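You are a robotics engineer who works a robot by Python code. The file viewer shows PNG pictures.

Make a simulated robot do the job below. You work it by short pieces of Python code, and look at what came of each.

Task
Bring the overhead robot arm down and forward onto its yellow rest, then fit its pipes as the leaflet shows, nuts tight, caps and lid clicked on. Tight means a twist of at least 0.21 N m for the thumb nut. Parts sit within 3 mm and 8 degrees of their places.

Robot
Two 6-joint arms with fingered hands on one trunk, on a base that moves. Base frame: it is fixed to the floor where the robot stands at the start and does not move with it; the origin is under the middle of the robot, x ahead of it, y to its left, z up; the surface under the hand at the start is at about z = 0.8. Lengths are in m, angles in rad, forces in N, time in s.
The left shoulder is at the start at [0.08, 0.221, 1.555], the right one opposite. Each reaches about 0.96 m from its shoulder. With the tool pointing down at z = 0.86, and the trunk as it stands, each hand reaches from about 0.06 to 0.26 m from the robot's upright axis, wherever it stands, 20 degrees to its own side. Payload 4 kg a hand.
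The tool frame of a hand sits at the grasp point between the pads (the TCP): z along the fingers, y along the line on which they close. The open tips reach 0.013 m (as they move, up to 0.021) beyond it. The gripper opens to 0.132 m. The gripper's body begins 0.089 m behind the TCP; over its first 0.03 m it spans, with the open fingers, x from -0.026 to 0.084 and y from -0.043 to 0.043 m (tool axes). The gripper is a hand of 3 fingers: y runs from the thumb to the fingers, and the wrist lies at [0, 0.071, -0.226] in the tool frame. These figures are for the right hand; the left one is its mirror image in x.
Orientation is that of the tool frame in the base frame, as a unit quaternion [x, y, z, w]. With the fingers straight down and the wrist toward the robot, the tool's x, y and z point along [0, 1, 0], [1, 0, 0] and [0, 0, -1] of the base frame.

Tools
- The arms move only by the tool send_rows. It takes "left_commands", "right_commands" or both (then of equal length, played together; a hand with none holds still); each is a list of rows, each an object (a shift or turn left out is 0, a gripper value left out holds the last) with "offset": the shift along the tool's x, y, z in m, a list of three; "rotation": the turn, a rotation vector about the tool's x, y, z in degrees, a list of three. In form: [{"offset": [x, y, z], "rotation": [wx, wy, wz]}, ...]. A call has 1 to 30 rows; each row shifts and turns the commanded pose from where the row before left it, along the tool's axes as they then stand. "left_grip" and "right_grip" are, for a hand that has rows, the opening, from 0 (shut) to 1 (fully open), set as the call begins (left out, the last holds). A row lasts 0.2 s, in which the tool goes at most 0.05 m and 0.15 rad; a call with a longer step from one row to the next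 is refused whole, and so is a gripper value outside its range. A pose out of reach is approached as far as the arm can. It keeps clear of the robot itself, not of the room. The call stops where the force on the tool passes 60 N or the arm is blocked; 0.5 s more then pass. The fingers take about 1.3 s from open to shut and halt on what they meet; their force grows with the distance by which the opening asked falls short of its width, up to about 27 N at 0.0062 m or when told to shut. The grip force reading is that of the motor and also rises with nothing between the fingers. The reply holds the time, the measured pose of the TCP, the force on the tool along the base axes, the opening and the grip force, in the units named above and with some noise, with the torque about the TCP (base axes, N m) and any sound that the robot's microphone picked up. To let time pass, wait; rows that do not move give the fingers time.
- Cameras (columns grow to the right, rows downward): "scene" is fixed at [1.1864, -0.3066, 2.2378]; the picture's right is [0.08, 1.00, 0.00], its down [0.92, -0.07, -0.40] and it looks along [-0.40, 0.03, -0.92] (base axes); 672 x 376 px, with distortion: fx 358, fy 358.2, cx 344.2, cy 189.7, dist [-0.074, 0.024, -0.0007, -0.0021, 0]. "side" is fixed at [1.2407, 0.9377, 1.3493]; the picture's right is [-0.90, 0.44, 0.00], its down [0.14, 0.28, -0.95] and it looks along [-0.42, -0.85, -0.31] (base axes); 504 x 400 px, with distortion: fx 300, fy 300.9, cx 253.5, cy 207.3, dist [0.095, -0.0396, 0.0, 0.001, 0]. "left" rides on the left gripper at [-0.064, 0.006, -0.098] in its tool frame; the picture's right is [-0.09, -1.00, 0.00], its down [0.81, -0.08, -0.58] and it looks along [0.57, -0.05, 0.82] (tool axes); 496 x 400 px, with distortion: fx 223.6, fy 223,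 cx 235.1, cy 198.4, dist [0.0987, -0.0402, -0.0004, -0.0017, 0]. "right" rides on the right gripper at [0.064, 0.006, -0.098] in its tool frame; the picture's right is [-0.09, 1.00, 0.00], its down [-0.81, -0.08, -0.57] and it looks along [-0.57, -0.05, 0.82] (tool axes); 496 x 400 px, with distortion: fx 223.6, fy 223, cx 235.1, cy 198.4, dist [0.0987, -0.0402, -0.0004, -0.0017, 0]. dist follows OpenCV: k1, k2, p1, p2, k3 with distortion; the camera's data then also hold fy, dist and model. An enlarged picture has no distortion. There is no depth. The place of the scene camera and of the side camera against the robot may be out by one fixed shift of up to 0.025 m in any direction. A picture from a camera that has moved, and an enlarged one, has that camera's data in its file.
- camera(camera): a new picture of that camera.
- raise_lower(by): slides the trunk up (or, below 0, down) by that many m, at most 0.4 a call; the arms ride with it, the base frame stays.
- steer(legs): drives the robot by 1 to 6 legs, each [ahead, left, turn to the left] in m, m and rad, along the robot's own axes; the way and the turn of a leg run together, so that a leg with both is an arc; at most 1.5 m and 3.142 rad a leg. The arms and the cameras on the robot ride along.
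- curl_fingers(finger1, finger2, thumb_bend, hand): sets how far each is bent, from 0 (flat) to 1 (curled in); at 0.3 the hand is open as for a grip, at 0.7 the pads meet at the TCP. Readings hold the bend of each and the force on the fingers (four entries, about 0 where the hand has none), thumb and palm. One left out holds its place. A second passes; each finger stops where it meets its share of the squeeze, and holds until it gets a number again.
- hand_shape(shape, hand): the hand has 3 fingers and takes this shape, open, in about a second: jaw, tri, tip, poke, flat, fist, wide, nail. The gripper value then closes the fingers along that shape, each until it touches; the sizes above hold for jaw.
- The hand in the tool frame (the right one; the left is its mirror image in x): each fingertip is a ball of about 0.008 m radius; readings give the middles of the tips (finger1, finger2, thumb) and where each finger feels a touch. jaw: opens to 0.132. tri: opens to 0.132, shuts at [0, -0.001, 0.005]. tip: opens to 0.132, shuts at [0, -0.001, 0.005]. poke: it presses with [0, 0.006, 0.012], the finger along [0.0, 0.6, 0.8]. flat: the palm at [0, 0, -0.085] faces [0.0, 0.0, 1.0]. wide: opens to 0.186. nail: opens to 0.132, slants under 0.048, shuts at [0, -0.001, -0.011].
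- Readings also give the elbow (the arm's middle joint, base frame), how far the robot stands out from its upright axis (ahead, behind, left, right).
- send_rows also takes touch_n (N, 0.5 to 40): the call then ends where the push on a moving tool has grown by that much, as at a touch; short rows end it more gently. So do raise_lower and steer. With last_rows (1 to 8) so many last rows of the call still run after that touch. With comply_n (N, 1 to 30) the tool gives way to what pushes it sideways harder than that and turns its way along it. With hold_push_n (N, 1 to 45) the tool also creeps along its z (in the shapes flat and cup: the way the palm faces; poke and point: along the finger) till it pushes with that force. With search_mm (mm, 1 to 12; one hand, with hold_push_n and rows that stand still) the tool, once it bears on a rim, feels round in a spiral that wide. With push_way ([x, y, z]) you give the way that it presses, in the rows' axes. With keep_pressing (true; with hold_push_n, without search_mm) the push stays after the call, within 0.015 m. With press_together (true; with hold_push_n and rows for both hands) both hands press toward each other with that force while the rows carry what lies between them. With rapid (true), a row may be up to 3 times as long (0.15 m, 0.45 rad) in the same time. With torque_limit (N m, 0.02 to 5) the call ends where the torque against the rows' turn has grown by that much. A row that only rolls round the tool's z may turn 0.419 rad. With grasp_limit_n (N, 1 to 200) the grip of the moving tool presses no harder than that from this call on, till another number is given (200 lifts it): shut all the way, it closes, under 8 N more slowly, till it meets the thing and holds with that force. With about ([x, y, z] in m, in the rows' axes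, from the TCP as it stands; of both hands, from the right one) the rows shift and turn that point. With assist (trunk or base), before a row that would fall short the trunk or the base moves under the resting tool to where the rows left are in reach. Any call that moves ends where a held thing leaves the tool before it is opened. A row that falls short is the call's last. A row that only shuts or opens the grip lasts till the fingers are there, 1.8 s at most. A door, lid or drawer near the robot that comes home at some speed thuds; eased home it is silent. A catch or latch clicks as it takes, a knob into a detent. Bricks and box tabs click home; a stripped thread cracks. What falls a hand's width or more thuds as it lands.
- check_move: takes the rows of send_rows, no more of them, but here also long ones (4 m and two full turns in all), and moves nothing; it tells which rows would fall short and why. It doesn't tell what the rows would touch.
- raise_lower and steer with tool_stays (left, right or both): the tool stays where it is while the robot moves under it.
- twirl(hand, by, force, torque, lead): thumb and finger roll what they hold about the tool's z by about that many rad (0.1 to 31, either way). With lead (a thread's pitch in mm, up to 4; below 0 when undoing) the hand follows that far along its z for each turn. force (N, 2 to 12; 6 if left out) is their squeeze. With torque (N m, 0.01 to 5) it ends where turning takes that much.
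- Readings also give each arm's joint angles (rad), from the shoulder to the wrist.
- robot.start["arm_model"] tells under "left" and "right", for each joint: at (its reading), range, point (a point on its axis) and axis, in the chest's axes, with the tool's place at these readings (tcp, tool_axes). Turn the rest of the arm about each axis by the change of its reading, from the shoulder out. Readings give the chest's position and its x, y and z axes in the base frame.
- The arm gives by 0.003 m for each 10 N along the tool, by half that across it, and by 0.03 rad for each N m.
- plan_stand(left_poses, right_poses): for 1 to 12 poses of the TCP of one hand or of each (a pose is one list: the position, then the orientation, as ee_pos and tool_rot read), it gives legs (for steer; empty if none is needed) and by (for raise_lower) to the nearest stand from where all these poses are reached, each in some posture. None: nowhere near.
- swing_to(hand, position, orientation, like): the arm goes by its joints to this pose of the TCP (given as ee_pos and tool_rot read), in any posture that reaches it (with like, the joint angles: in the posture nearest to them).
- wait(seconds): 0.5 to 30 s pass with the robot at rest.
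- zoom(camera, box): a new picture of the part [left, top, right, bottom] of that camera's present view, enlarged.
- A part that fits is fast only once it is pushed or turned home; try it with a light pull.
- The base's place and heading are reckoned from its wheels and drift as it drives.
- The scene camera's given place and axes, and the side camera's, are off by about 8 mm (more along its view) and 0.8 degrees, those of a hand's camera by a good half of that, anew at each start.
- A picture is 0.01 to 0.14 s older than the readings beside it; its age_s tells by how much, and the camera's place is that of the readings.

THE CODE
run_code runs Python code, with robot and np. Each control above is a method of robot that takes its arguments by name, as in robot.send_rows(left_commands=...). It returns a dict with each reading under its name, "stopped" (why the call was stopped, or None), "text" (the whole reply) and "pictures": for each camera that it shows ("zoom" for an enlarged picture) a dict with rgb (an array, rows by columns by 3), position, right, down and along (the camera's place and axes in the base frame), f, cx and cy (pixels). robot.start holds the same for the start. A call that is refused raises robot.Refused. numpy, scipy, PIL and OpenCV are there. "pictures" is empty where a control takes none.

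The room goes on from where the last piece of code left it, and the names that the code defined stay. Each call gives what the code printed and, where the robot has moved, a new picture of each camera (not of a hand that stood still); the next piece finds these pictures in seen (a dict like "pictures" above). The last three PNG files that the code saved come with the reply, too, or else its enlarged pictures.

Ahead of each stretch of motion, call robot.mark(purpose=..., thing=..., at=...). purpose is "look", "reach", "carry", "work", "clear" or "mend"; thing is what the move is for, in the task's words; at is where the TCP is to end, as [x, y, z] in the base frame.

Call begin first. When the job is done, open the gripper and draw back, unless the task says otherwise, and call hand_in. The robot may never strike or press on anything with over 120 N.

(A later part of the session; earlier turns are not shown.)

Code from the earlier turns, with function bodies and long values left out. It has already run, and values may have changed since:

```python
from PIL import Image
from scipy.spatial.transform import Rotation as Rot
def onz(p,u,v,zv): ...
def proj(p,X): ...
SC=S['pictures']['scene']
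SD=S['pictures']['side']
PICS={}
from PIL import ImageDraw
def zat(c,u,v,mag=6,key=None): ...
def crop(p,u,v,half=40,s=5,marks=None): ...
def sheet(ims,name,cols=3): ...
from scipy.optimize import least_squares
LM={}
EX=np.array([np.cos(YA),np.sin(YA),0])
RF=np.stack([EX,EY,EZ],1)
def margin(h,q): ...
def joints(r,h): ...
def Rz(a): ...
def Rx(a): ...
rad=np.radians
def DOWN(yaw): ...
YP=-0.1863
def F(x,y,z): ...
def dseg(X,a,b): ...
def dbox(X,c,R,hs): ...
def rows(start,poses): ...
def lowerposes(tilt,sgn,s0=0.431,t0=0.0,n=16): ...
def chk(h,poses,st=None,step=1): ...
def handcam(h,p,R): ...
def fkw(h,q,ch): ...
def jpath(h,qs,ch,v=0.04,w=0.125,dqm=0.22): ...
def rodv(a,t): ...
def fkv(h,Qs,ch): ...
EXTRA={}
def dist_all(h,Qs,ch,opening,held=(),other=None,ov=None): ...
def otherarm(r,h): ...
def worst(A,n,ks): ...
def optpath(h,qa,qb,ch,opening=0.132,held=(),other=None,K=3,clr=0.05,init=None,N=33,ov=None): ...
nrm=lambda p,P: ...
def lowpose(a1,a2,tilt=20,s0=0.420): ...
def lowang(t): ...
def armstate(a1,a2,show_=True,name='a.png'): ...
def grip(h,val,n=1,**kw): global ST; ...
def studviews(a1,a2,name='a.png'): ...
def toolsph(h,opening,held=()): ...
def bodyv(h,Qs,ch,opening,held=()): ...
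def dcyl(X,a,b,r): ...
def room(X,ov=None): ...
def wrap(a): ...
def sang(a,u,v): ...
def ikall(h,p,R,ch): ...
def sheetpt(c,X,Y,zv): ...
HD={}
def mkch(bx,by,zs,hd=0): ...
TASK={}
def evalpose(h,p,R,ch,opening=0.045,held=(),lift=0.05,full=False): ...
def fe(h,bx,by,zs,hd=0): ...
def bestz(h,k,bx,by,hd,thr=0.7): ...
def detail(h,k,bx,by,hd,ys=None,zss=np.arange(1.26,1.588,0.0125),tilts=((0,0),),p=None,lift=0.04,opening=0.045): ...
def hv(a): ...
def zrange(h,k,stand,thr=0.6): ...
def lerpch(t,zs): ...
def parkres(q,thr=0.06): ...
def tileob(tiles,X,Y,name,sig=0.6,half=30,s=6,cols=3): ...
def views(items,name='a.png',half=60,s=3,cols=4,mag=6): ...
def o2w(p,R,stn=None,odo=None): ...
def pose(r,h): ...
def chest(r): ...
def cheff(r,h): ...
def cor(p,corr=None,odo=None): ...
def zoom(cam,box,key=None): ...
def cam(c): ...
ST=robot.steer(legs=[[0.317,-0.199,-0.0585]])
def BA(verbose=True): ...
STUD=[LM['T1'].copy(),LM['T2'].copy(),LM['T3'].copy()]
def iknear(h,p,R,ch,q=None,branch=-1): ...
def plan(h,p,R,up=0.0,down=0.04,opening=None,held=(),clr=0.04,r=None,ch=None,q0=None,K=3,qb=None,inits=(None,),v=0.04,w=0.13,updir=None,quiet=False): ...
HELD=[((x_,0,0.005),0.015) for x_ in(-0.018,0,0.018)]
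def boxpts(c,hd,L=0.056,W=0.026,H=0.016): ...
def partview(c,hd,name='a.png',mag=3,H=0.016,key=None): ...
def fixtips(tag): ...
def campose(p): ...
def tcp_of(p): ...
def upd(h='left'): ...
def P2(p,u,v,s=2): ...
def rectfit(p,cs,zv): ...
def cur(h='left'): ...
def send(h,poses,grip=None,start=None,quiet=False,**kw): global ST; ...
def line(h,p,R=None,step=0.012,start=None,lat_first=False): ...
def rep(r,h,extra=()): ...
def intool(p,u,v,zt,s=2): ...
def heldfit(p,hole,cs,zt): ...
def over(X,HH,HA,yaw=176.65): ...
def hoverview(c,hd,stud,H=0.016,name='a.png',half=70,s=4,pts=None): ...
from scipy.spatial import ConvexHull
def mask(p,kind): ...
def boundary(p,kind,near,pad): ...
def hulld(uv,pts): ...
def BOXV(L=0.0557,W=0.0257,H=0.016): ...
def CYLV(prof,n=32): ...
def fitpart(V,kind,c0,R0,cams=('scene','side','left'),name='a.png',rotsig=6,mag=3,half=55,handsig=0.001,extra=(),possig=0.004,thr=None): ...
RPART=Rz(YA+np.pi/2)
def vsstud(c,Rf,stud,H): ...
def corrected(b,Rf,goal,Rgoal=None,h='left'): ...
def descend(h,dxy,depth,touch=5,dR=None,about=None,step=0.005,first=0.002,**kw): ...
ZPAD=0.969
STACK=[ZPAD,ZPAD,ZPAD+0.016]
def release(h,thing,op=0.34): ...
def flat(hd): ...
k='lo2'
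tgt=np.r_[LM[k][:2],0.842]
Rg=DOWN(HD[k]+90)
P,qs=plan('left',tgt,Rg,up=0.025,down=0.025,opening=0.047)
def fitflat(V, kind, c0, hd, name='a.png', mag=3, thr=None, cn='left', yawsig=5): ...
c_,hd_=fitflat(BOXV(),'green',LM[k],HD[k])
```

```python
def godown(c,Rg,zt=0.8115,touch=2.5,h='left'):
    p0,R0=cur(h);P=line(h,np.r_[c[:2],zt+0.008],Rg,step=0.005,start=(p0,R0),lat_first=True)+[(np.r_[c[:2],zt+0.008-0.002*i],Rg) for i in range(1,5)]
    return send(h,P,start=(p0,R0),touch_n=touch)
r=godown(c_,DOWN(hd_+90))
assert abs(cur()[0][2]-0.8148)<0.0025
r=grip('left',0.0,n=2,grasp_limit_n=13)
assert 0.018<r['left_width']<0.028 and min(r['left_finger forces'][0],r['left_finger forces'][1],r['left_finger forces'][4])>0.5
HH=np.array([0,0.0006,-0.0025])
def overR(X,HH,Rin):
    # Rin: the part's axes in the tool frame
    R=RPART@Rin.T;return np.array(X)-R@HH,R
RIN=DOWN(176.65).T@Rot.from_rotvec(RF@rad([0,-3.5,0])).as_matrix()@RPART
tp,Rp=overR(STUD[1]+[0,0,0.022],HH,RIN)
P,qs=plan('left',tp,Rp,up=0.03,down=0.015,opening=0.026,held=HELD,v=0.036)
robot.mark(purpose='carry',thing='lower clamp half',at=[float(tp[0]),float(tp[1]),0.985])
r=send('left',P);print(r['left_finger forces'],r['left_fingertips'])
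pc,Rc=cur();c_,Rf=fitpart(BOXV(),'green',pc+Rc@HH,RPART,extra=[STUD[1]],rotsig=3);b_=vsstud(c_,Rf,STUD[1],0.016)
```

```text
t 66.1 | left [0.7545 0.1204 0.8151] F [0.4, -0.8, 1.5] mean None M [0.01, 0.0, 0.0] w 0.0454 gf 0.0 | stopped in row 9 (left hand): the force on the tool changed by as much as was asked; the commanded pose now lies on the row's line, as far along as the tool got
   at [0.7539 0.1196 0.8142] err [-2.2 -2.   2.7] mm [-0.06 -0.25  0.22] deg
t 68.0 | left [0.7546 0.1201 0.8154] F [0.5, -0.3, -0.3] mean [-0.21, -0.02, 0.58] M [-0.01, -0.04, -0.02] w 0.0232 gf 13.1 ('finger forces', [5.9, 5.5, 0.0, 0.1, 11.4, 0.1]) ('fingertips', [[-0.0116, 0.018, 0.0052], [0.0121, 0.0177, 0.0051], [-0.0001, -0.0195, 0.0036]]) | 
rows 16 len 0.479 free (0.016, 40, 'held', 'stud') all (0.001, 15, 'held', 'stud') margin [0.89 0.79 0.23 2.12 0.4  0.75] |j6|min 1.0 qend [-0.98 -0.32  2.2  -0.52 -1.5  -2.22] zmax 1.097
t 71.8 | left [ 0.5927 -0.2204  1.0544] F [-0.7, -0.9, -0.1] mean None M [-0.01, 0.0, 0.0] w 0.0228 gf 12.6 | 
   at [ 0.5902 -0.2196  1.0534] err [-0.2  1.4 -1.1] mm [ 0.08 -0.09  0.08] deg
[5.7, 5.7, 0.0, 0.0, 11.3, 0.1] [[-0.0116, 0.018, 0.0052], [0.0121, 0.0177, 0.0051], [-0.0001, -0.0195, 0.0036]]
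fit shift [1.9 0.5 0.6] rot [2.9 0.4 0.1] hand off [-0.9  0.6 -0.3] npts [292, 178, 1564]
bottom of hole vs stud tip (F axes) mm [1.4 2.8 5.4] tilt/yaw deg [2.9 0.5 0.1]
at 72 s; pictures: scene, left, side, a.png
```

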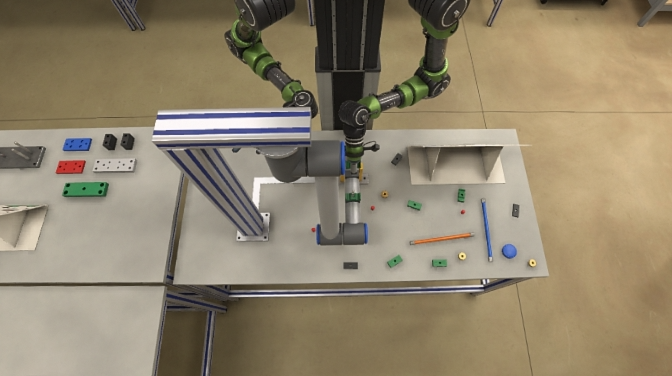

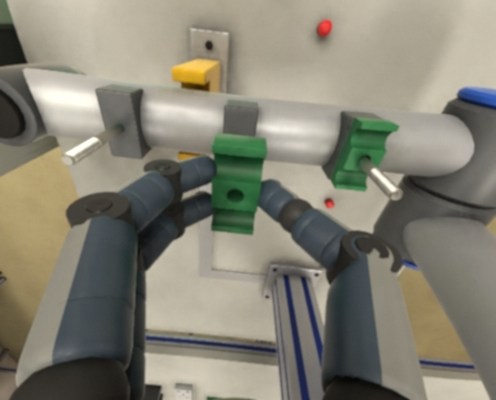

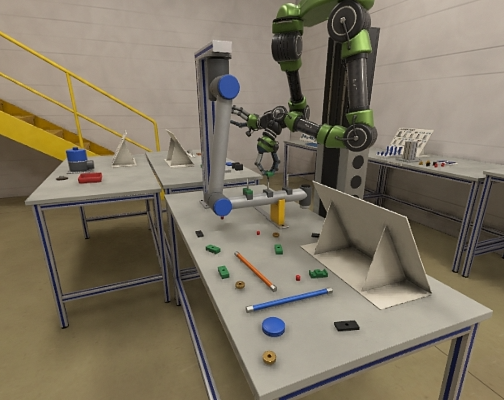

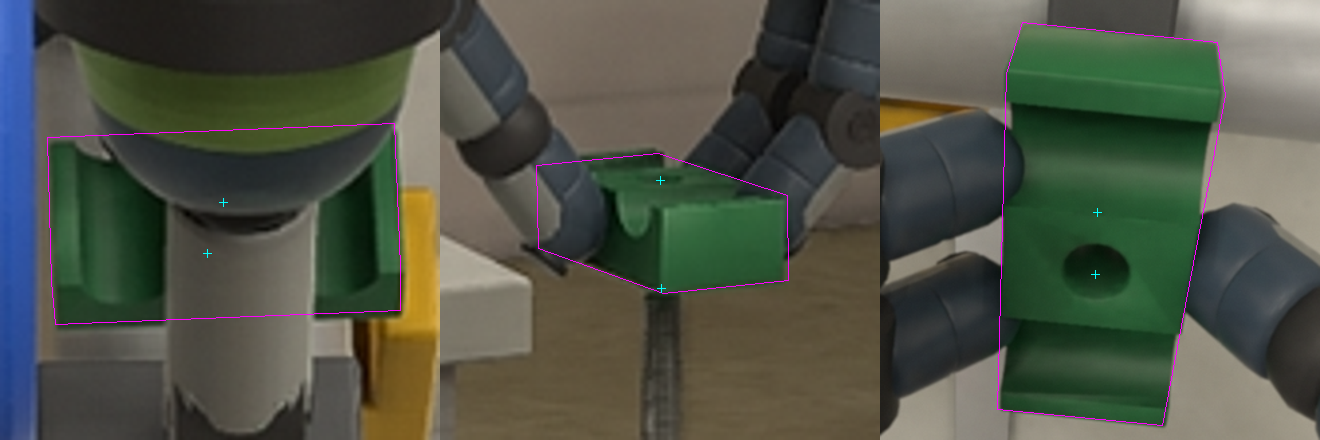

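```python
def damp(Rf,k=(0.5,1,1)):
    a=RF.T@Rot.from_matrix(Rf@RPART.T).as_rotvec();return Rot.from_rotvec(RF@(a*np.array(k))).as_matrix()@RPART
def centre(V,kind,c_,Rf,stud,H,gap=0.003,**kw):
    Rd=damp(Rf);b=c_-Rf[:,2]*H/2-Rd[:,2]*H/2;tp,Rp=corrected(b,Rd,stud+[0,0,gap])
    send('left',line('left',tp,Rp,step=0.003))
    c2,R2=fitpart(V,kind,stud+[0,0,gap+H],RPART,extra=[stud],rotsig=1.5,**kw);b2=vsstud(c2,R2,stud,H);return c2,R2,b2
c_,Rf,b_=centre(BOXV(),'green',c_,Rf,STUD[1],0.016)
e=STUD[1]-b_
if np.linalg.norm(e[:2])<0.0016: r=descend('left',e,-e[2]+STUD[1][2]-ZPAD+0.003)
```

```text
t 72.6 | left [ 0.5918 -0.2227  1.0522] F [0.3, -0.4, -0.7] mean None M [0.02, 0.01, 0.0] w 0.0228 gf 13.0 | 
   at [ 0.5908 -0.2218  1.0513] err [ 2.2 -0.1  0.3] mm [0.28 0.13 0.  ] deg
fit shift [ 1.1 -0.7  0.5] rot [ 1.3 -0.3  0.3] hand off [-0.   0.5 -0.1] npts [290, 190, 1532]
bottom of hole vs stud tip (F axes) mm [ 1.2 -0.2  3.5] tilt/yaw deg [ 1.3 -0.2  0.3]
t 76.9 | left [ 0.5898 -0.2225  0.9821] F [-1.0, 0.6, 1.1] mean None M [0.01, -0.04, 0.0] w 0.0226 gf 12.7 | stopped in row 17 (left hand): the force on the tool changed by as much as was asked; the commanded pose now lies on the row's line, as far along as the tool got
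   at [ 0.5892 -0.2231  0.982 ] err [-0.3 -1.6  3.3] mm [-0.01 -0.08  0.05] deg
   went down 69.3 mm
at 77 s; pictures: scene, left, side, a.png
```

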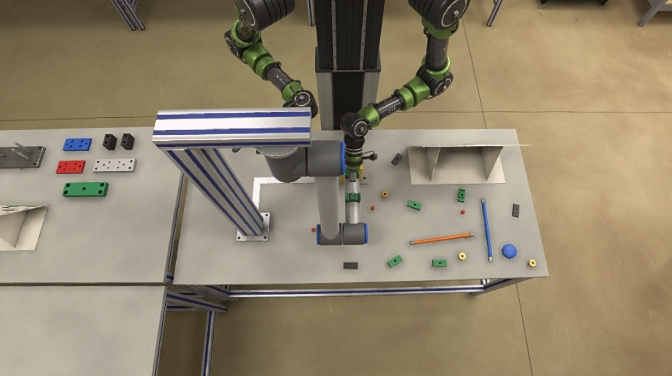

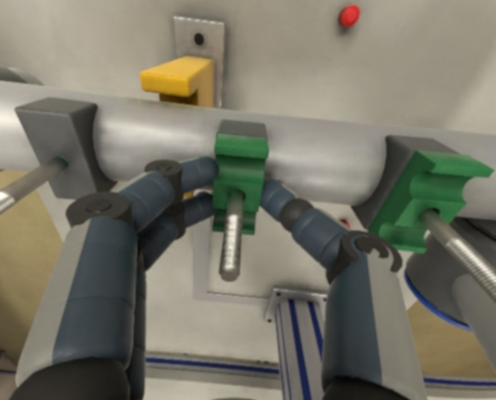

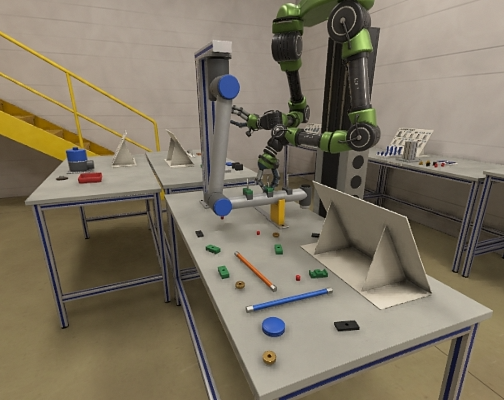

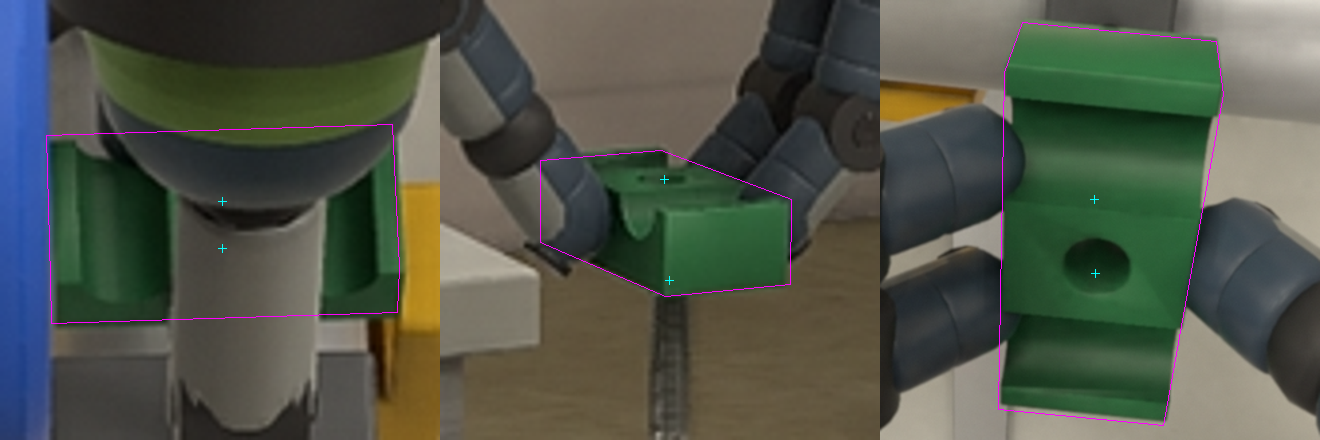

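```python
STACK[1]=ZPAD+0.016
r=release('left','lower clamp half')
k='lo3';ch=cheff(ST,'left')
for z_ in(0.815,0.84,0.86):print(z_,evalpose('left',np.r_[LM[k][:2],z_],DOWN(HD[k]-90),ch,lift=0,full=True))
tgt=np.r_[LM[k][:2],0.842];Rg=DOWN(HD[k]-90)
P,qs=plan('left',tgt,Rg,up=0.025,down=0.015,opening=0.047,K=4,w=0.14)
print(np.array([np.r_[p[0],np.degrees(np.arccos(-p[1][2,2]))] for p in P[::2]]))
```

```text
t 78.1 | left [ 0.5895 -0.2222  0.9813] F [0.6, -0.4, 0.8] mean [-0.03, 0.11, 0.76] M [-0.04, -0.03, 0.0] w 0.0448 gf 0.1 ('finger forces', [0.0, 0.0, 0.0, 0.0, 0.0, 0.1]) ('fingertips', [[-0.0115, 0.0301, 0.0052], [0.0119, 0.0303, 0.0058], [0.0002, -0.0309, 0.0035]]) | 
0.815 (np.float64(1.3291280984504543), array([ 0.9232,  0.2445,  0.8507,  0.2727, -1.742 ,  0.3869]), (0.027, 0, 'fore', 'leaflet'), np.float64(0.26515622929279536), np.float64(0.64073266655359))
0.84 (np.float64(1.3690235024366302), array([ 0.923 ,  0.1934,  1.0068,  0.2793, -1.8428,  0.4163]), (0.034, 0, 'fore', 'leaflet'), np.float64(0.1642828202923956), np.float64(0.7967500443207269))
0.86 (np.float64(0.7731968852961995), array([ 0.9229,  0.1631,  1.1115,  0.286 , -1.9143,  0.4382]), (0.041, 0, 'fore', 'leaflet'), np.float64(0.09278362623554393), np.float64(0.9014998585681795))
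rows 35 len 0.538 free (0.015, 1, 'finger', 'stack') all (0.013, 0, 'finger', 'stack') margin [0.88 0.6  0.31 2.19 0.1  0.88] |j6|min 1.34 qend [ 0.92  0.19  1.02  0.28 -1.85  0.42] zmax 1.028
[[ 0.5896 -0.2223  1.0031  3.0934]
 [ 0.5816 -0.1733  1.0174  3.6489]
 [ 0.576  -0.129   1.0263  3.3776]
 [ 0.5761 -0.0939  1.0273  2.8561]
 [ 0.5839 -0.0673  1.0174  2.5754]
 [ 0.5966 -0.0436  0.9993  2.6233]
 [ 0.6115 -0.0199  0.9782  3.2297]
 [ 0.6252  0.0054  0.958   4.5559]
 [ 0.6361  0.0315  0.9406  6.6023]
 [ 0.6448  0.0579  0.9254  9.1164]
 [ 0.6524  0.0843  0.9121 11.8057]
 [ 0.6595  0.1112  0.9002 14.2686]
 [ 0.6651  0.1385  0.8889 15.8121]
 [ 0.6681  0.1657  0.8774 15.6988]
 [ 0.6682  0.1917  0.8664 13.4077]
 [ 0.6653  0.2158  0.8583  9.1026]
 [ 0.6609  0.2399  0.8594  4.0588]
 [ 0.656   0.2484  0.842   0.    ]]
at 78 s; pictures: scene, left, side
```

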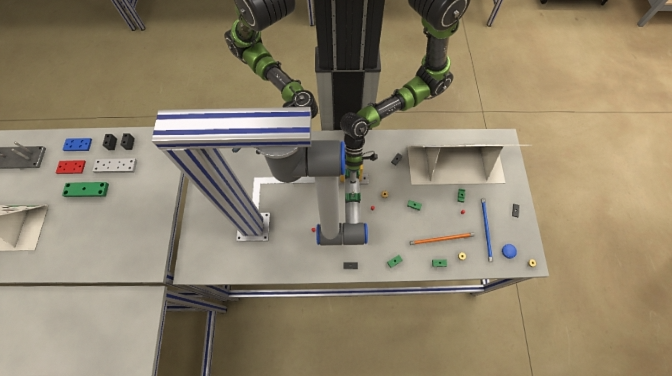

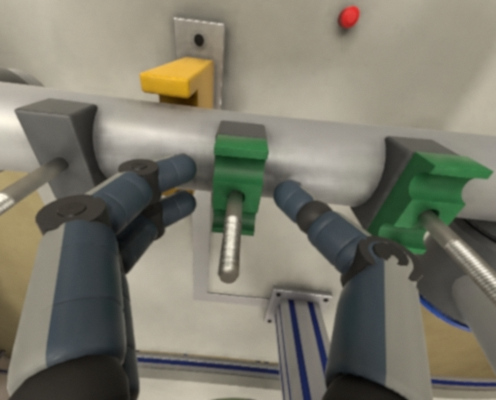

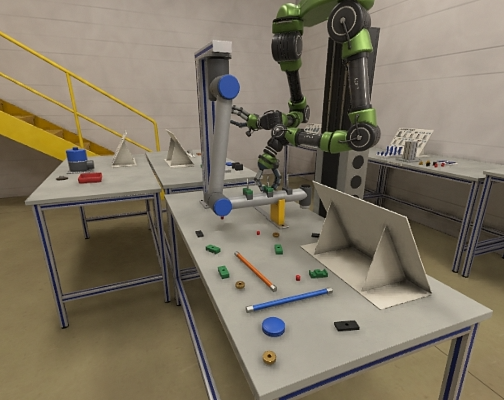

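```python
def clr_by(h,qs,opening,held=(),ch=None,thr=0.045):
    A,n,ks,_,_=dist_all(h,np.array(qs),ch or cheff(ST,h),opening,held,otherarm(ST,h));o={}
    for j,k in enumerate(ks):
        i=np.unravel_index(np.argmin(A[:,:,j]),A.shape[:2])
        if A[i[0],i[1],j]<thr:o[k]=(round(float(A[i[0],i[1],j]),3),int(i[0]),n[i[1]])
    return o
cb=clr_by('left',qs,0.047);print(cb)
def send(h,poses,grip=None,start=None,quiet=False,**kw):
    global ST
    rs=rows(start or cur(h),poses);nc=int(np.ceil(len(rs)/30));m=int(np.ceil(len(rs)/nc))
    for i in range(0,len(rs),m):
        a={h+'_commands':rs[i:i+m]}
        if grip is not None:a[h+'_grip']=float(np.clip(grip,0,1))
        ST=robot.send_rows(**a,**kw)
        if ST['stopped']:break
    if not quiet:
        rep(ST,h);p,R=cur(h);print('   at',p,'err',((p-poses[-1][0])*1000).round(1),'mm',np.degrees(Rot.from_matrix(R@poses[-1][1].T).as_rotvec()).round(2),'deg')
    return ST
if min(cb.get(k_,(1,))[0] for k_ in('leaflet','gusset'))>0.025:
    robot.mark(purpose='reach',thing='lower clamp half',at=[float(tgt[0]),float(tgt[1]),0.815])
    r=send('left',P);print(r['left_joint angles'])
    c_,hd_=fitflat(BOXV(),'green',LM[k],HD[k])
```

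```text
{'table': (0.028, 34, 'finger'), 'leaflet': (0.035, 34, 'fore'), 'ovfore': (0.028, 0, 'finger'), 'stud': (0.019, 0, 'finger'), 'stack': (0.013, 0, 'finger'), 'column': (0.039, 17, 'elbow')}
t 86.6 | left [0.6549 0.2482 0.8397] F [0.7, -0.9, 0.6] mean None M [-0.01, -0.04, 0.01] w 0.0453 gf 0.0 | 
   at [0.6557 0.2479 0.8407] err [-0.2 -0.5 -1.3] mm [-0.15  0.1  -0.01] deg
[0.923, 0.192, 0.0, 1.009, 0.283, -1.843, 0.415]
flat fit shift [-1.5 -0.6] yaw -0.5 inliers 417 of 796
at 87 s; pictures: scene, left, side, a.png
```

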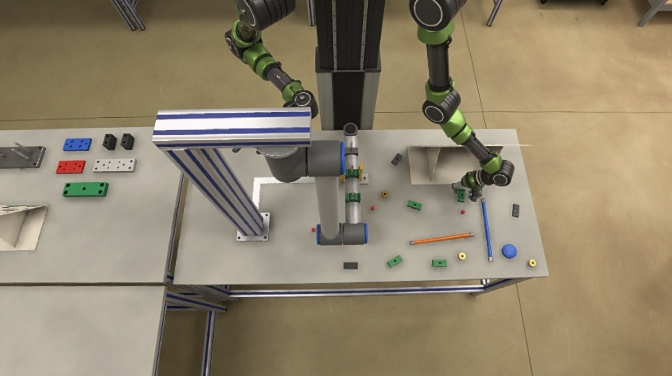

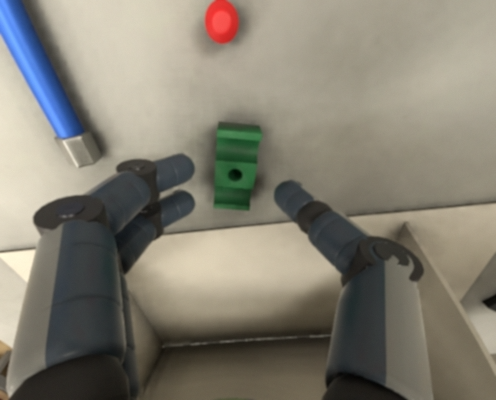

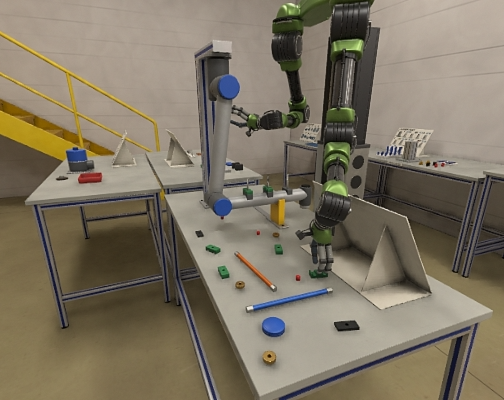

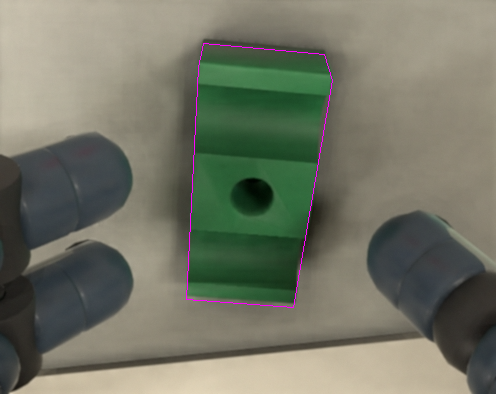

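```python
r=godown(c_,DOWN(hd_-90))
assert abs(cur()[0][2]-0.8148)<0.0025
r=grip('left',0.0,n=2,grasp_limit_n=13)
assert 0.018<r['left_width']<0.028 and min(r['left_finger forces'][0],r['left_finger forces'][1],r['left_finger forces'][4])>0.5
tp,Rp=overR(STUD[0]+[0,0,0.022],HH,RIN)
P,qs=plan('left',tp,Rp,up=0.035,down=0.015,opening=0.026,held=HELD,v=0.036,K=4,w=0.14)
cb=clr_by('left',qs,0.026,HELD);print(cb)
print(np.array([np.r_[p[0],np.degrees(np.arccos(-p[1][2,2]))] for p in P[::3]]))
print(chk('left',P,st=cur(),step=2))
```

```text
t 89.0 | left [0.6545 0.2463 0.8148] F [1.0, -0.5, 2.6] mean None M [0.03, -0.04, 0.0] w 0.0445 gf 0.0 | stopped in row 9 (left hand): the force on the tool changed by as much as was asked; the commanded pose now lies on the row's line, as far along as the tool got
   at [0.6555 0.2472 0.8146] err [ 1.  -0.6  3.1] mm [-0.15  0.19 -0.01] deg
t 90.5 | left [0.655  0.2464 0.8144] F [0.1, 0.2, 0.5] mean [0.15, 0.45, 2.36] M [0.05, -0.01, 0.01] w 0.0222 gf 12.8 ('finger forces', [5.8, 6.5, 0.0, 0.0, 11.6, 0.0]) ('fingertips', [[-0.0116, 0.0186, 0.0051], [0.0116, 0.0173, 0.0053], [0.0002, -0.0199, 0.0048]]) | 
rows 36 len 0.598 free (0.016, 40, 'held', 'stud') all (0.001, 35, 'held', 'stud') margin [0.49 0.64 0.14 2.23 0.13 1.09] |j6|min 1.68 qend [-1.38 -0.43  2.27 -0.63 -1.68 -1.88] zmax 1.091
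{'table': (0.012, 0, 'held'), 'leaflet': (0.031, 0, 'fore'), 'stud': (0.001, 35, 'held'), 'column': (0.039, 16, 'elbow')}
[[ 0.6549  0.2464  0.8326  0.2109]
 [ 0.6712  0.2194  0.863   8.2306]
 [ 0.6826  0.1789  0.8899 15.7686]
 [ 0.685   0.1345  0.9144 18.953 ]
 [ 0.6807  0.0905  0.9309 18.5117]
 [ 0.6699  0.0466  0.9479 16.4891]
 [ 0.6514  0.0021  0.9736 14.1006]
 [ 0.6278 -0.0415  1.0095 11.9661]
 [ 0.6008 -0.0843  1.0519 10.5364]
 [ 0.5703 -0.1239  1.0842  9.1308]
 [ 0.5393 -0.1631  1.0903  6.7539]
 [ 0.5024 -0.2033  1.0802  4.107 ]]
every row is in reach
at 91 s; pictures: scene, left, side
```

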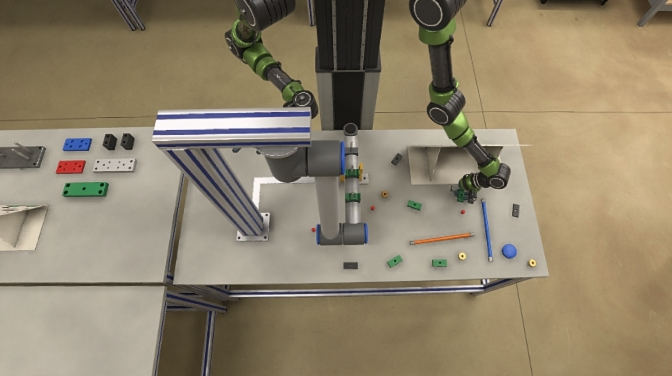

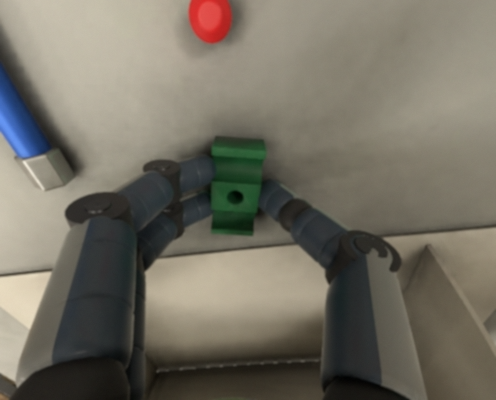

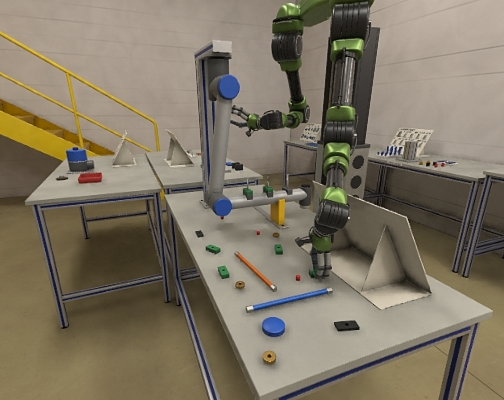

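```python
robot.mark(purpose='carry',thing='lower clamp half',at=[float(tp[0]),float(tp[1]),0.983])
r=send('left',P);print(r['left_finger forces'],r['left_fingertips'])
pc,Rc=cur();c_,Rf=fitpart(BOXV(),'green',pc+Rc@HH,RPART,extra=[STUD[0]],rotsig=3);b_=vsstud(c_,Rf,STUD[0],0.016)
```

```text
t 98.9 | left [ 0.488  -0.2166  1.0531] F [0.1, 0.6, -0.3] mean None M [0.03, -0.03, -0.03] w 0.0221 gf 13.0 | 
   at [ 0.4882 -0.2157  1.0526] err [-2.5 -0.5 -2. ] mm [-0.02 -0.16  0.01] deg
[5.6, 6.2, 0.0, 0.0, 11.9, 0.1] [[-0.0116, 0.0186, 0.0051], [0.0116, 0.0173, 0.0053], [-0.0008, -0.02, 0.0042]]
fit shift [ 0.2 -0.6  0.2] rot [1.8 0.3 0.5] hand off [ 0.3  0.3 -0.1] npts [300, 180, 1240]
bottom of hole vs stud tip (F axes) mm [-2.4 -0.8  4.2] tilt/yaw deg [1.8 0.5 0.5]
at 99 s; pictures: scene, left, side, a.png
```

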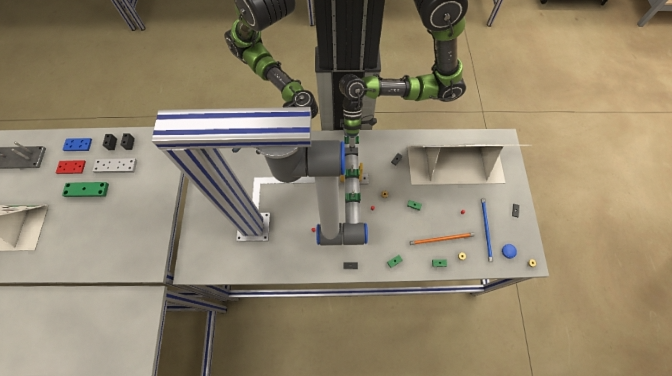

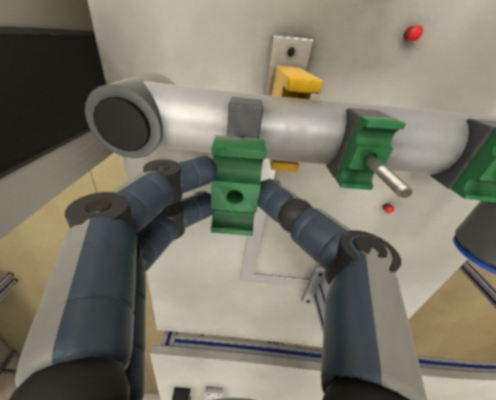

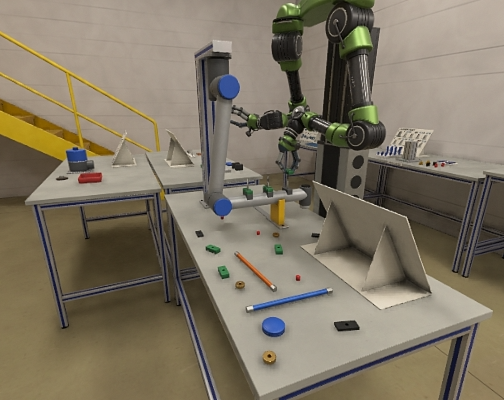

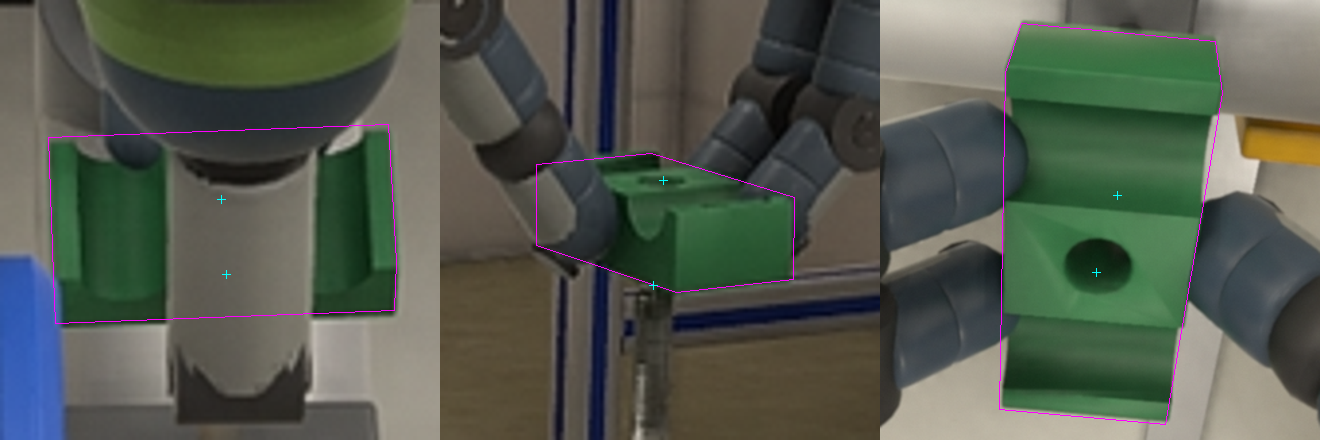

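```python
c_,Rf,b_=centre(BOXV(),'green',c_,Rf,STUD[0],0.016,gap=0.002)
e=STUD[0]-b_
if np.linalg.norm(e[:2])<0.0016:
    z0=cur()[0][2];r=descend('left',e,-e[2]+STUD[0][2]-ZPAD+0.003)
    if z0-cur()[0][2]>0.064:
        STACK[0]=ZPAD+0.016;r=release('left','lower clamp half')
```

```text
t 99.7 | left [ 0.4905 -0.2143  1.0508] F [0.2, -0.1, 0.1] mean None M [0.0, 0.0, -0.01] w 0.0221 gf 12.8 | 
   at [ 0.4908 -0.2154  1.05  ] err [ 0.3 -0.7 -0.4] mm [0.14 0.08 0.01] deg
fit shift [0.2 0.4 0.1] rot [ 1.  -0.3 -0.5] hand off [ 0.5  0.3 -0.2] npts [302, 184, 1258]
bottom of hole vs stud tip (F axes) mm [0.2 0.7 2.1] tilt/yaw deg [ 1.  -0.3 -0.5]
t 103.3 | left [ 0.4914 -0.215   0.982 ] F [-0.4, -0.2, 3.0] mean None M [0.0, 0.01, 0.0] w 0.0221 gf 13.0 | 
   at [ 0.4921 -0.2149  0.9817] err [1.6 1.2 2.9] mm [-0.17  0.03  0.16] deg
   went down 68.3 mm
t 104.5 | left [ 0.4909 -0.2151  0.9797] F [-0.3, 0.0, 0.3] mean [-0.25, -0.36, 1.38] M [0.03, -0.01, 0.02] w 0.0446 gf 0.1 ('finger forces', [0.0, 0.0, 0.0, 0.0, 0.1, 0.0]) ('fingertips', [[-0.0118, 0.0304, 0.0046], [0.0116, 0.0303, 0.0047], [0.0006, -0.0302, 0.0036]]) |
at 105 s; pictures: scene, left, side, a.png
```

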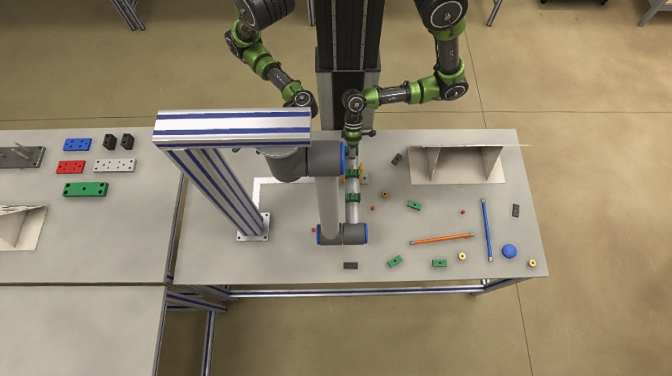

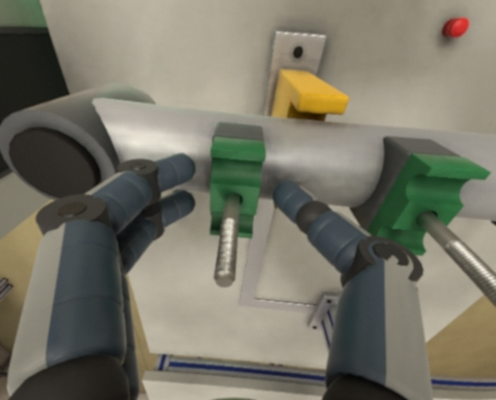

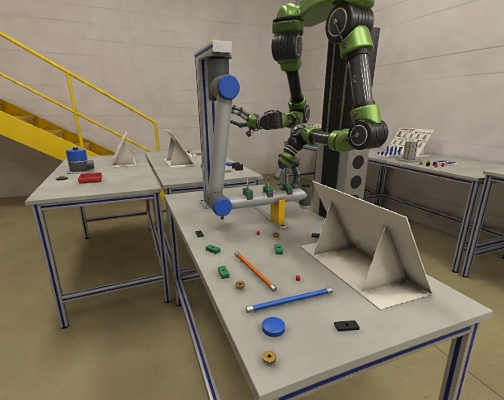

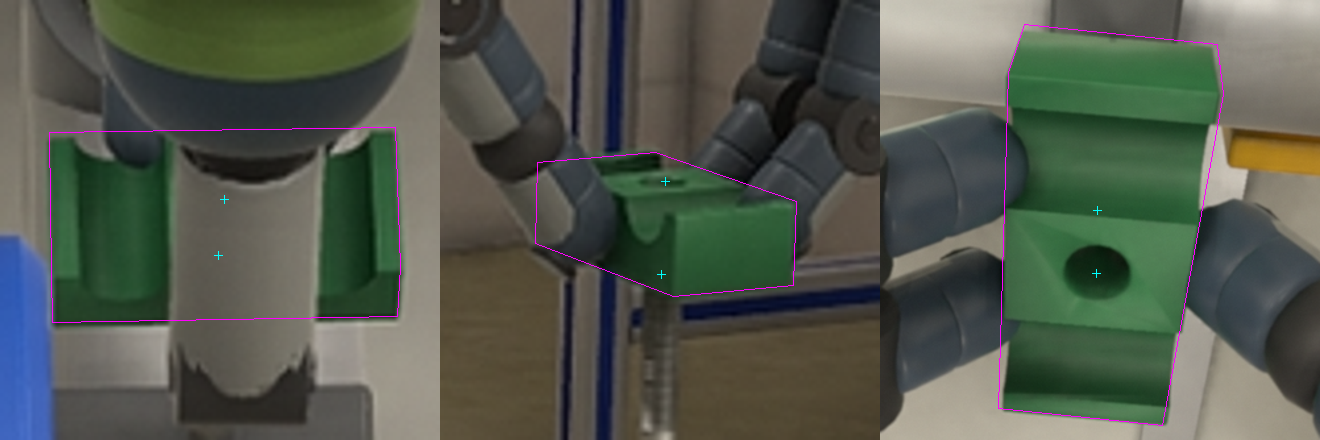

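```python
p=PICS['h1'];ys=[onz(*P2(p,u,v),0.8174) for u,v in[(528,161),(526,201),(514,331),(500,476),(489,577),(487,602)]];print([round(float((y-ys[0])@hv(137))*1000,1) for y in ys])
def PIPEV(L=0.234,r=0.007,n=24): return np.array([[sx*L/2,r*np.cos(a),r*np.sin(a)] for sx in(1,-1) for a in np.arange(n)*2*np.pi/n])
def hexpts(c,R,L=0.27,l=0.018,af=0.017):
    rr=af/np.sqrt(3);return np.array([c+R@[sx*x_,rr*np.cos(a),rr*np.sin(a)] for sx in(1,-1) for x_ in(L/2,L/2-l) for a in np.arange(6)*np.pi/3])
def pipeview(c,R,name='a.png',cams=('scene','side'),half=32,s=7,**kw):
    ims=[];out=[];H_=hexpts(c,R,**kw).reshape(2,2,6,3)
    for cn in cams:
        for e in(0,1):
            X=H_[e].reshape(-1,3);C=cor({'scene':SC,'side':SD}[cn]);p=zat(cn,*proj(C,X.mean(0))[0],6);uv=proj(cor(p),X);w=uv.mean(0);im=crop(p,*w,half=half,s=s);d=ImageDraw.Draw(im)
            q=[tuple(a) for a in (uv-[int(w[0])-half,int(w[1])-half]+.5)*s-.5];hl=[q[i] for i in ConvexHull(uv).vertices];d.line(hl+hl[:1],fill='magenta');ims.append(im)
    sheet(ims,name,4)
pipeview(np.r_[LM['or'][:2],0.8099],flat(HD['or']),'a.png');pipeview(np.r_[LM['bl'][:2],0.8099],flat(HD['bl']),'b.png')
ch0=cheff(ST,'left')
def chz(zs): return (np.r_[ch0[0][:2],ch0[0][2]+zs-ST['chest position'][2]],ch0[1])
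for zs in(1.47,1.49,1.51,1.53):
    o=[]
    for k,y,lf in[('orA',2.7,0.03),('orB',2.7,0.03),('blA',84,0.03),('pp1+',86.65,0.08),('pp2+',86.65,0.08)]:
        e=evalpose('left',TASK[k][0],DOWN(y),chz(zs),lift=lf,full=True);o.append('%s %.1f(m%.2f e%.2f c%s)'%(k,e[0],e[3],e[4],e[2][0] if e[2] else None))
    print(zs,*o)
```

```text
[0.0, -4.1, -18.6, -37.0, -51.4, -55.2]
1.47 orA -1.0(m0.00 e0.00 cNone) orB -1.0(m0.00 e0.00 cNone) blA 0.1(m0.01 e0.58 c0.033) pp1+ -1.0(m0.00 e0.00 cNone) pp2+ 0.9(m0.14 e2.04 c0.017)
1.49 orA -1.0(m0.00 e0.00 cNone) orB -1.0(m0.00 e0.00 cNone) blA 0.7(m0.08 e0.45 c0.057) pp1+ 0.0(m0.33 e2.17 c0.017) pp2+ 0.9(m0.20 e1.99 c0.017)
1.51 orA -1.0(m0.00 e0.00 cNone) orB 0.3(m0.04 e0.35 c0.089) blA 0.8(m0.16 e0.23 c0.077) pp1+ 0.5(m0.40 e2.11 c0.017) pp2+ 0.9(m0.26 e1.94 c0.017)
1.53 orA 0.3(m0.04 e0.39 c0.096) orB -1.0(m0.00 e0.00 cNone) blA -1.0(m0.00 e0.00 cNone) pp1+ 0.9(m0.47 e2.06 c0.017) pp2+ 0.9(m0.31 e1.89 c0.017)
at 105 s; pictures: a.png, b.png
```

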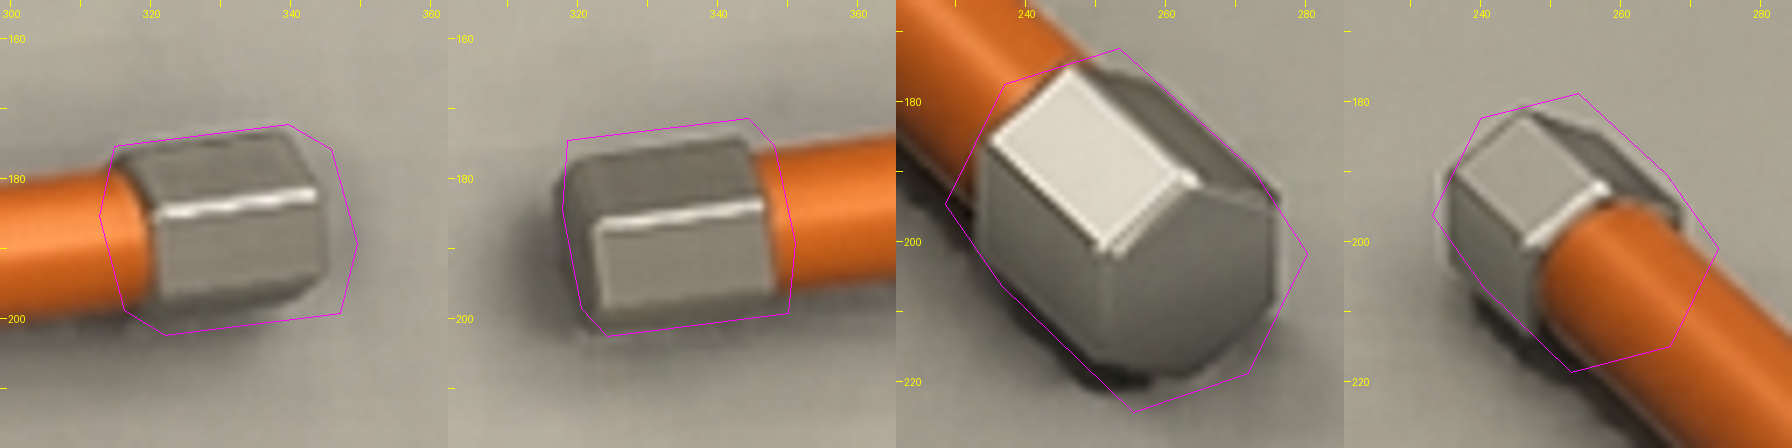

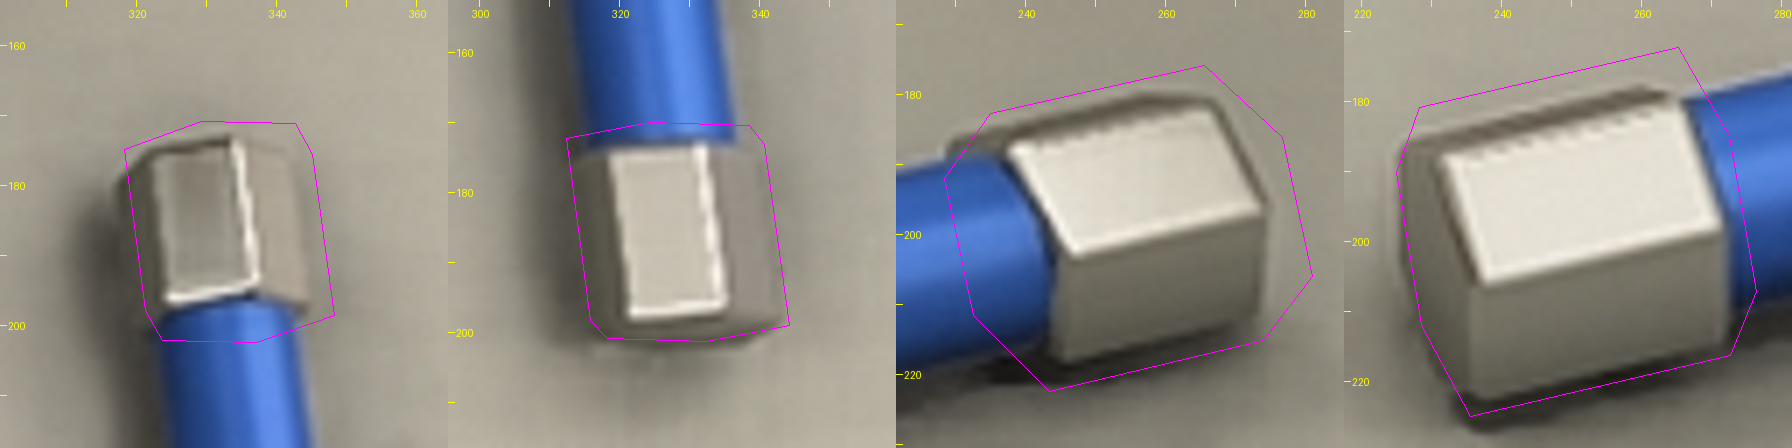

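```python
LM['or']=np.r_[(LM['or']-0.0013*hv(HD['or']))[:2],0.8102];LM['bl']=np.r_[(LM['bl']-0.001*hv(HD['bl']))[:2],0.8102]
gO=LM['or']+0.052*hv(HD['or']);gB=LM['bl']+0.048*hv(HD['bl'])
def tilted(yaw,t): return DOWN(yaw)@Rx(rad(-t))   # t>0: hand leans toward the thumb side
print(tilted(0,4)[:,2])
for zs in(1.50,1.51,1.52):
    o=[]
    for nm,g_,y,t,lf in[('or',gO,2.7,0,0.02),('or',gO,2.7,4,0.02),('bl',gB,84,0,0.02),('ppO',F(0.55,YP-0.0164,0.99),86.65,4,0.072),('ppB',F(0.554,YP+0.0164,0.99),86.65,-10,0.04)]:
        e=evalpose('left',np.r_[g_[:2],max(g_[2],0.815)],tilted(y,t),chz(zs),lift=lf,full=True);o.append('%s/%d %.1f(m%.2f e%.2f)'%(nm,t,e[0],e[3],e[4]))
    print(zs,*o)
```

```text
[ 0.0698  0.     -0.9976]
1.5 or/0 0.3(m0.04 e0.44) or/4 0.4(m0.05 e0.60) bl/0 1.1(m0.17 e0.33) ppO/4 0.8(m0.35 e2.10) ppB/-10 1.0(m0.57 e2.15)
1.51 or/0 0.7(m0.09 e0.35) or/4 0.8(m0.09 e0.53) bl/0 0.7(m0.22 e0.20) ppO/4 0.8(m0.38 e2.08) ppB/-10 1.0(m0.58 e2.12)
1.52 or/0 0.7(m0.14 e0.22) or/4 1.1(m0.13 e0.46) bl/0 -1.0(m0.00 e0.00) ppO/4 0.8(m0.42 e2.05) ppB/-10 1.0(m0.58 e2.09)
at 105 s; pictures: none, as the robot has not moved
```

```python
DZ=1.507-ST['chest position'][2]
Rg=tilted(HD['or']-90,3);tgt=np.r_[gO[:2],0.838-DZ]
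P,qs=plan('left',tgt,Rg,up=0.025,down=0,opening=0.045,K=3,w=0.142)
cb=clr_by('left',qs,0.045);print(cb,clr_by('left',qs[-1:],0.045,ch=chz(1.507)),worst(*dist_all('right',joints(ST,'right')[None],(cheff(ST,'right')[0]+[0,0,DZ],cheff(ST,'right')[1]),0.09)[:3]))
print(np.array([np.r_[p[0],np.degrees(np.arccos(-p[1][2,2]))] for p in P[::4]]))
if min(v[0] for k_,v in cb.items() if k_ not in('stud','stack','ovfore','ovwr'))>0.028 and min(v[0] for v in cb.values())>0.008 and min(margin('left',q_).min() for q_ in qs)>0.03:
    robot.mark(purpose='reach',thing='orange pipe',at=[float(gO[0]),float(gO[1]),0.815])
    r=send('left',P)
    if not r['stopped']:
        ST=robot.raise_lower(by=float(DZ));rep(ST,'left');print(cur()[0],ST['chest position'],ST['left_joint angles'])
```

```text
rows 26 len 0.727 free (0.014, 0, 'finger', 'stack') all (0.013, 0, 'finger', 'stack') margin [0.48 0.69 0.23 2.23 0.06 1.23] |j6|min 1.53 qend [ 0.42  0.45  0.87 -0.2  -1.94 -0.33] zmax 1.098
{'ovfore': (0.026, 0, 'finger'), 'ovwr': (0.041, 0, 'finger'), 'stud': (0.019, 1, 'finger'), 'stack': (0.013, 0, 'finger'), 'otherarm': (0.039, 5, 'wrist')} {'table': (0.022, 0, 'finger')} (0.062, 0, 'finger', 'post')
[[ 0.4911 -0.2151  1.0013  2.8368]
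 [ 0.5018 -0.2723  1.067  18.4786]
 [ 0.568  -0.2496  1.0967 26.1506]
 [ 0.6411 -0.1261  1.0502 22.4479]
 [ 0.7175 -0.0148  0.9822 20.3805]
 [ 0.795   0.0886  0.923  16.0231]
 [ 0.8334  0.1749  0.9143  4.4829]]
t 110.3 | left [0.8328 0.1831 0.9184] F [-1.2, 0.1, 0.2] mean None M [0.0, 0.01, 0.01] w 0.0446 gf 0.1 | 
   at [0.8348 0.1816 0.9176] err [ 0.4 -1.2  0.2] mm [0.08 0.23 0.06] deg
t 111.7 | left [0.8336 0.1818 0.8401] F [-0.5, -0.6, 0.5] mean None M [0.03, 0.03, -0.02] w 0.0446 gf 0.0 | 
[0.8353 0.1833 0.8396] [0.3097, -0.2092, 1.5061] [0.419, 0.442, 0.0, 0.904, -0.202, -1.96, -0.328]
at 112 s; pictures: scene, right, left, side
```

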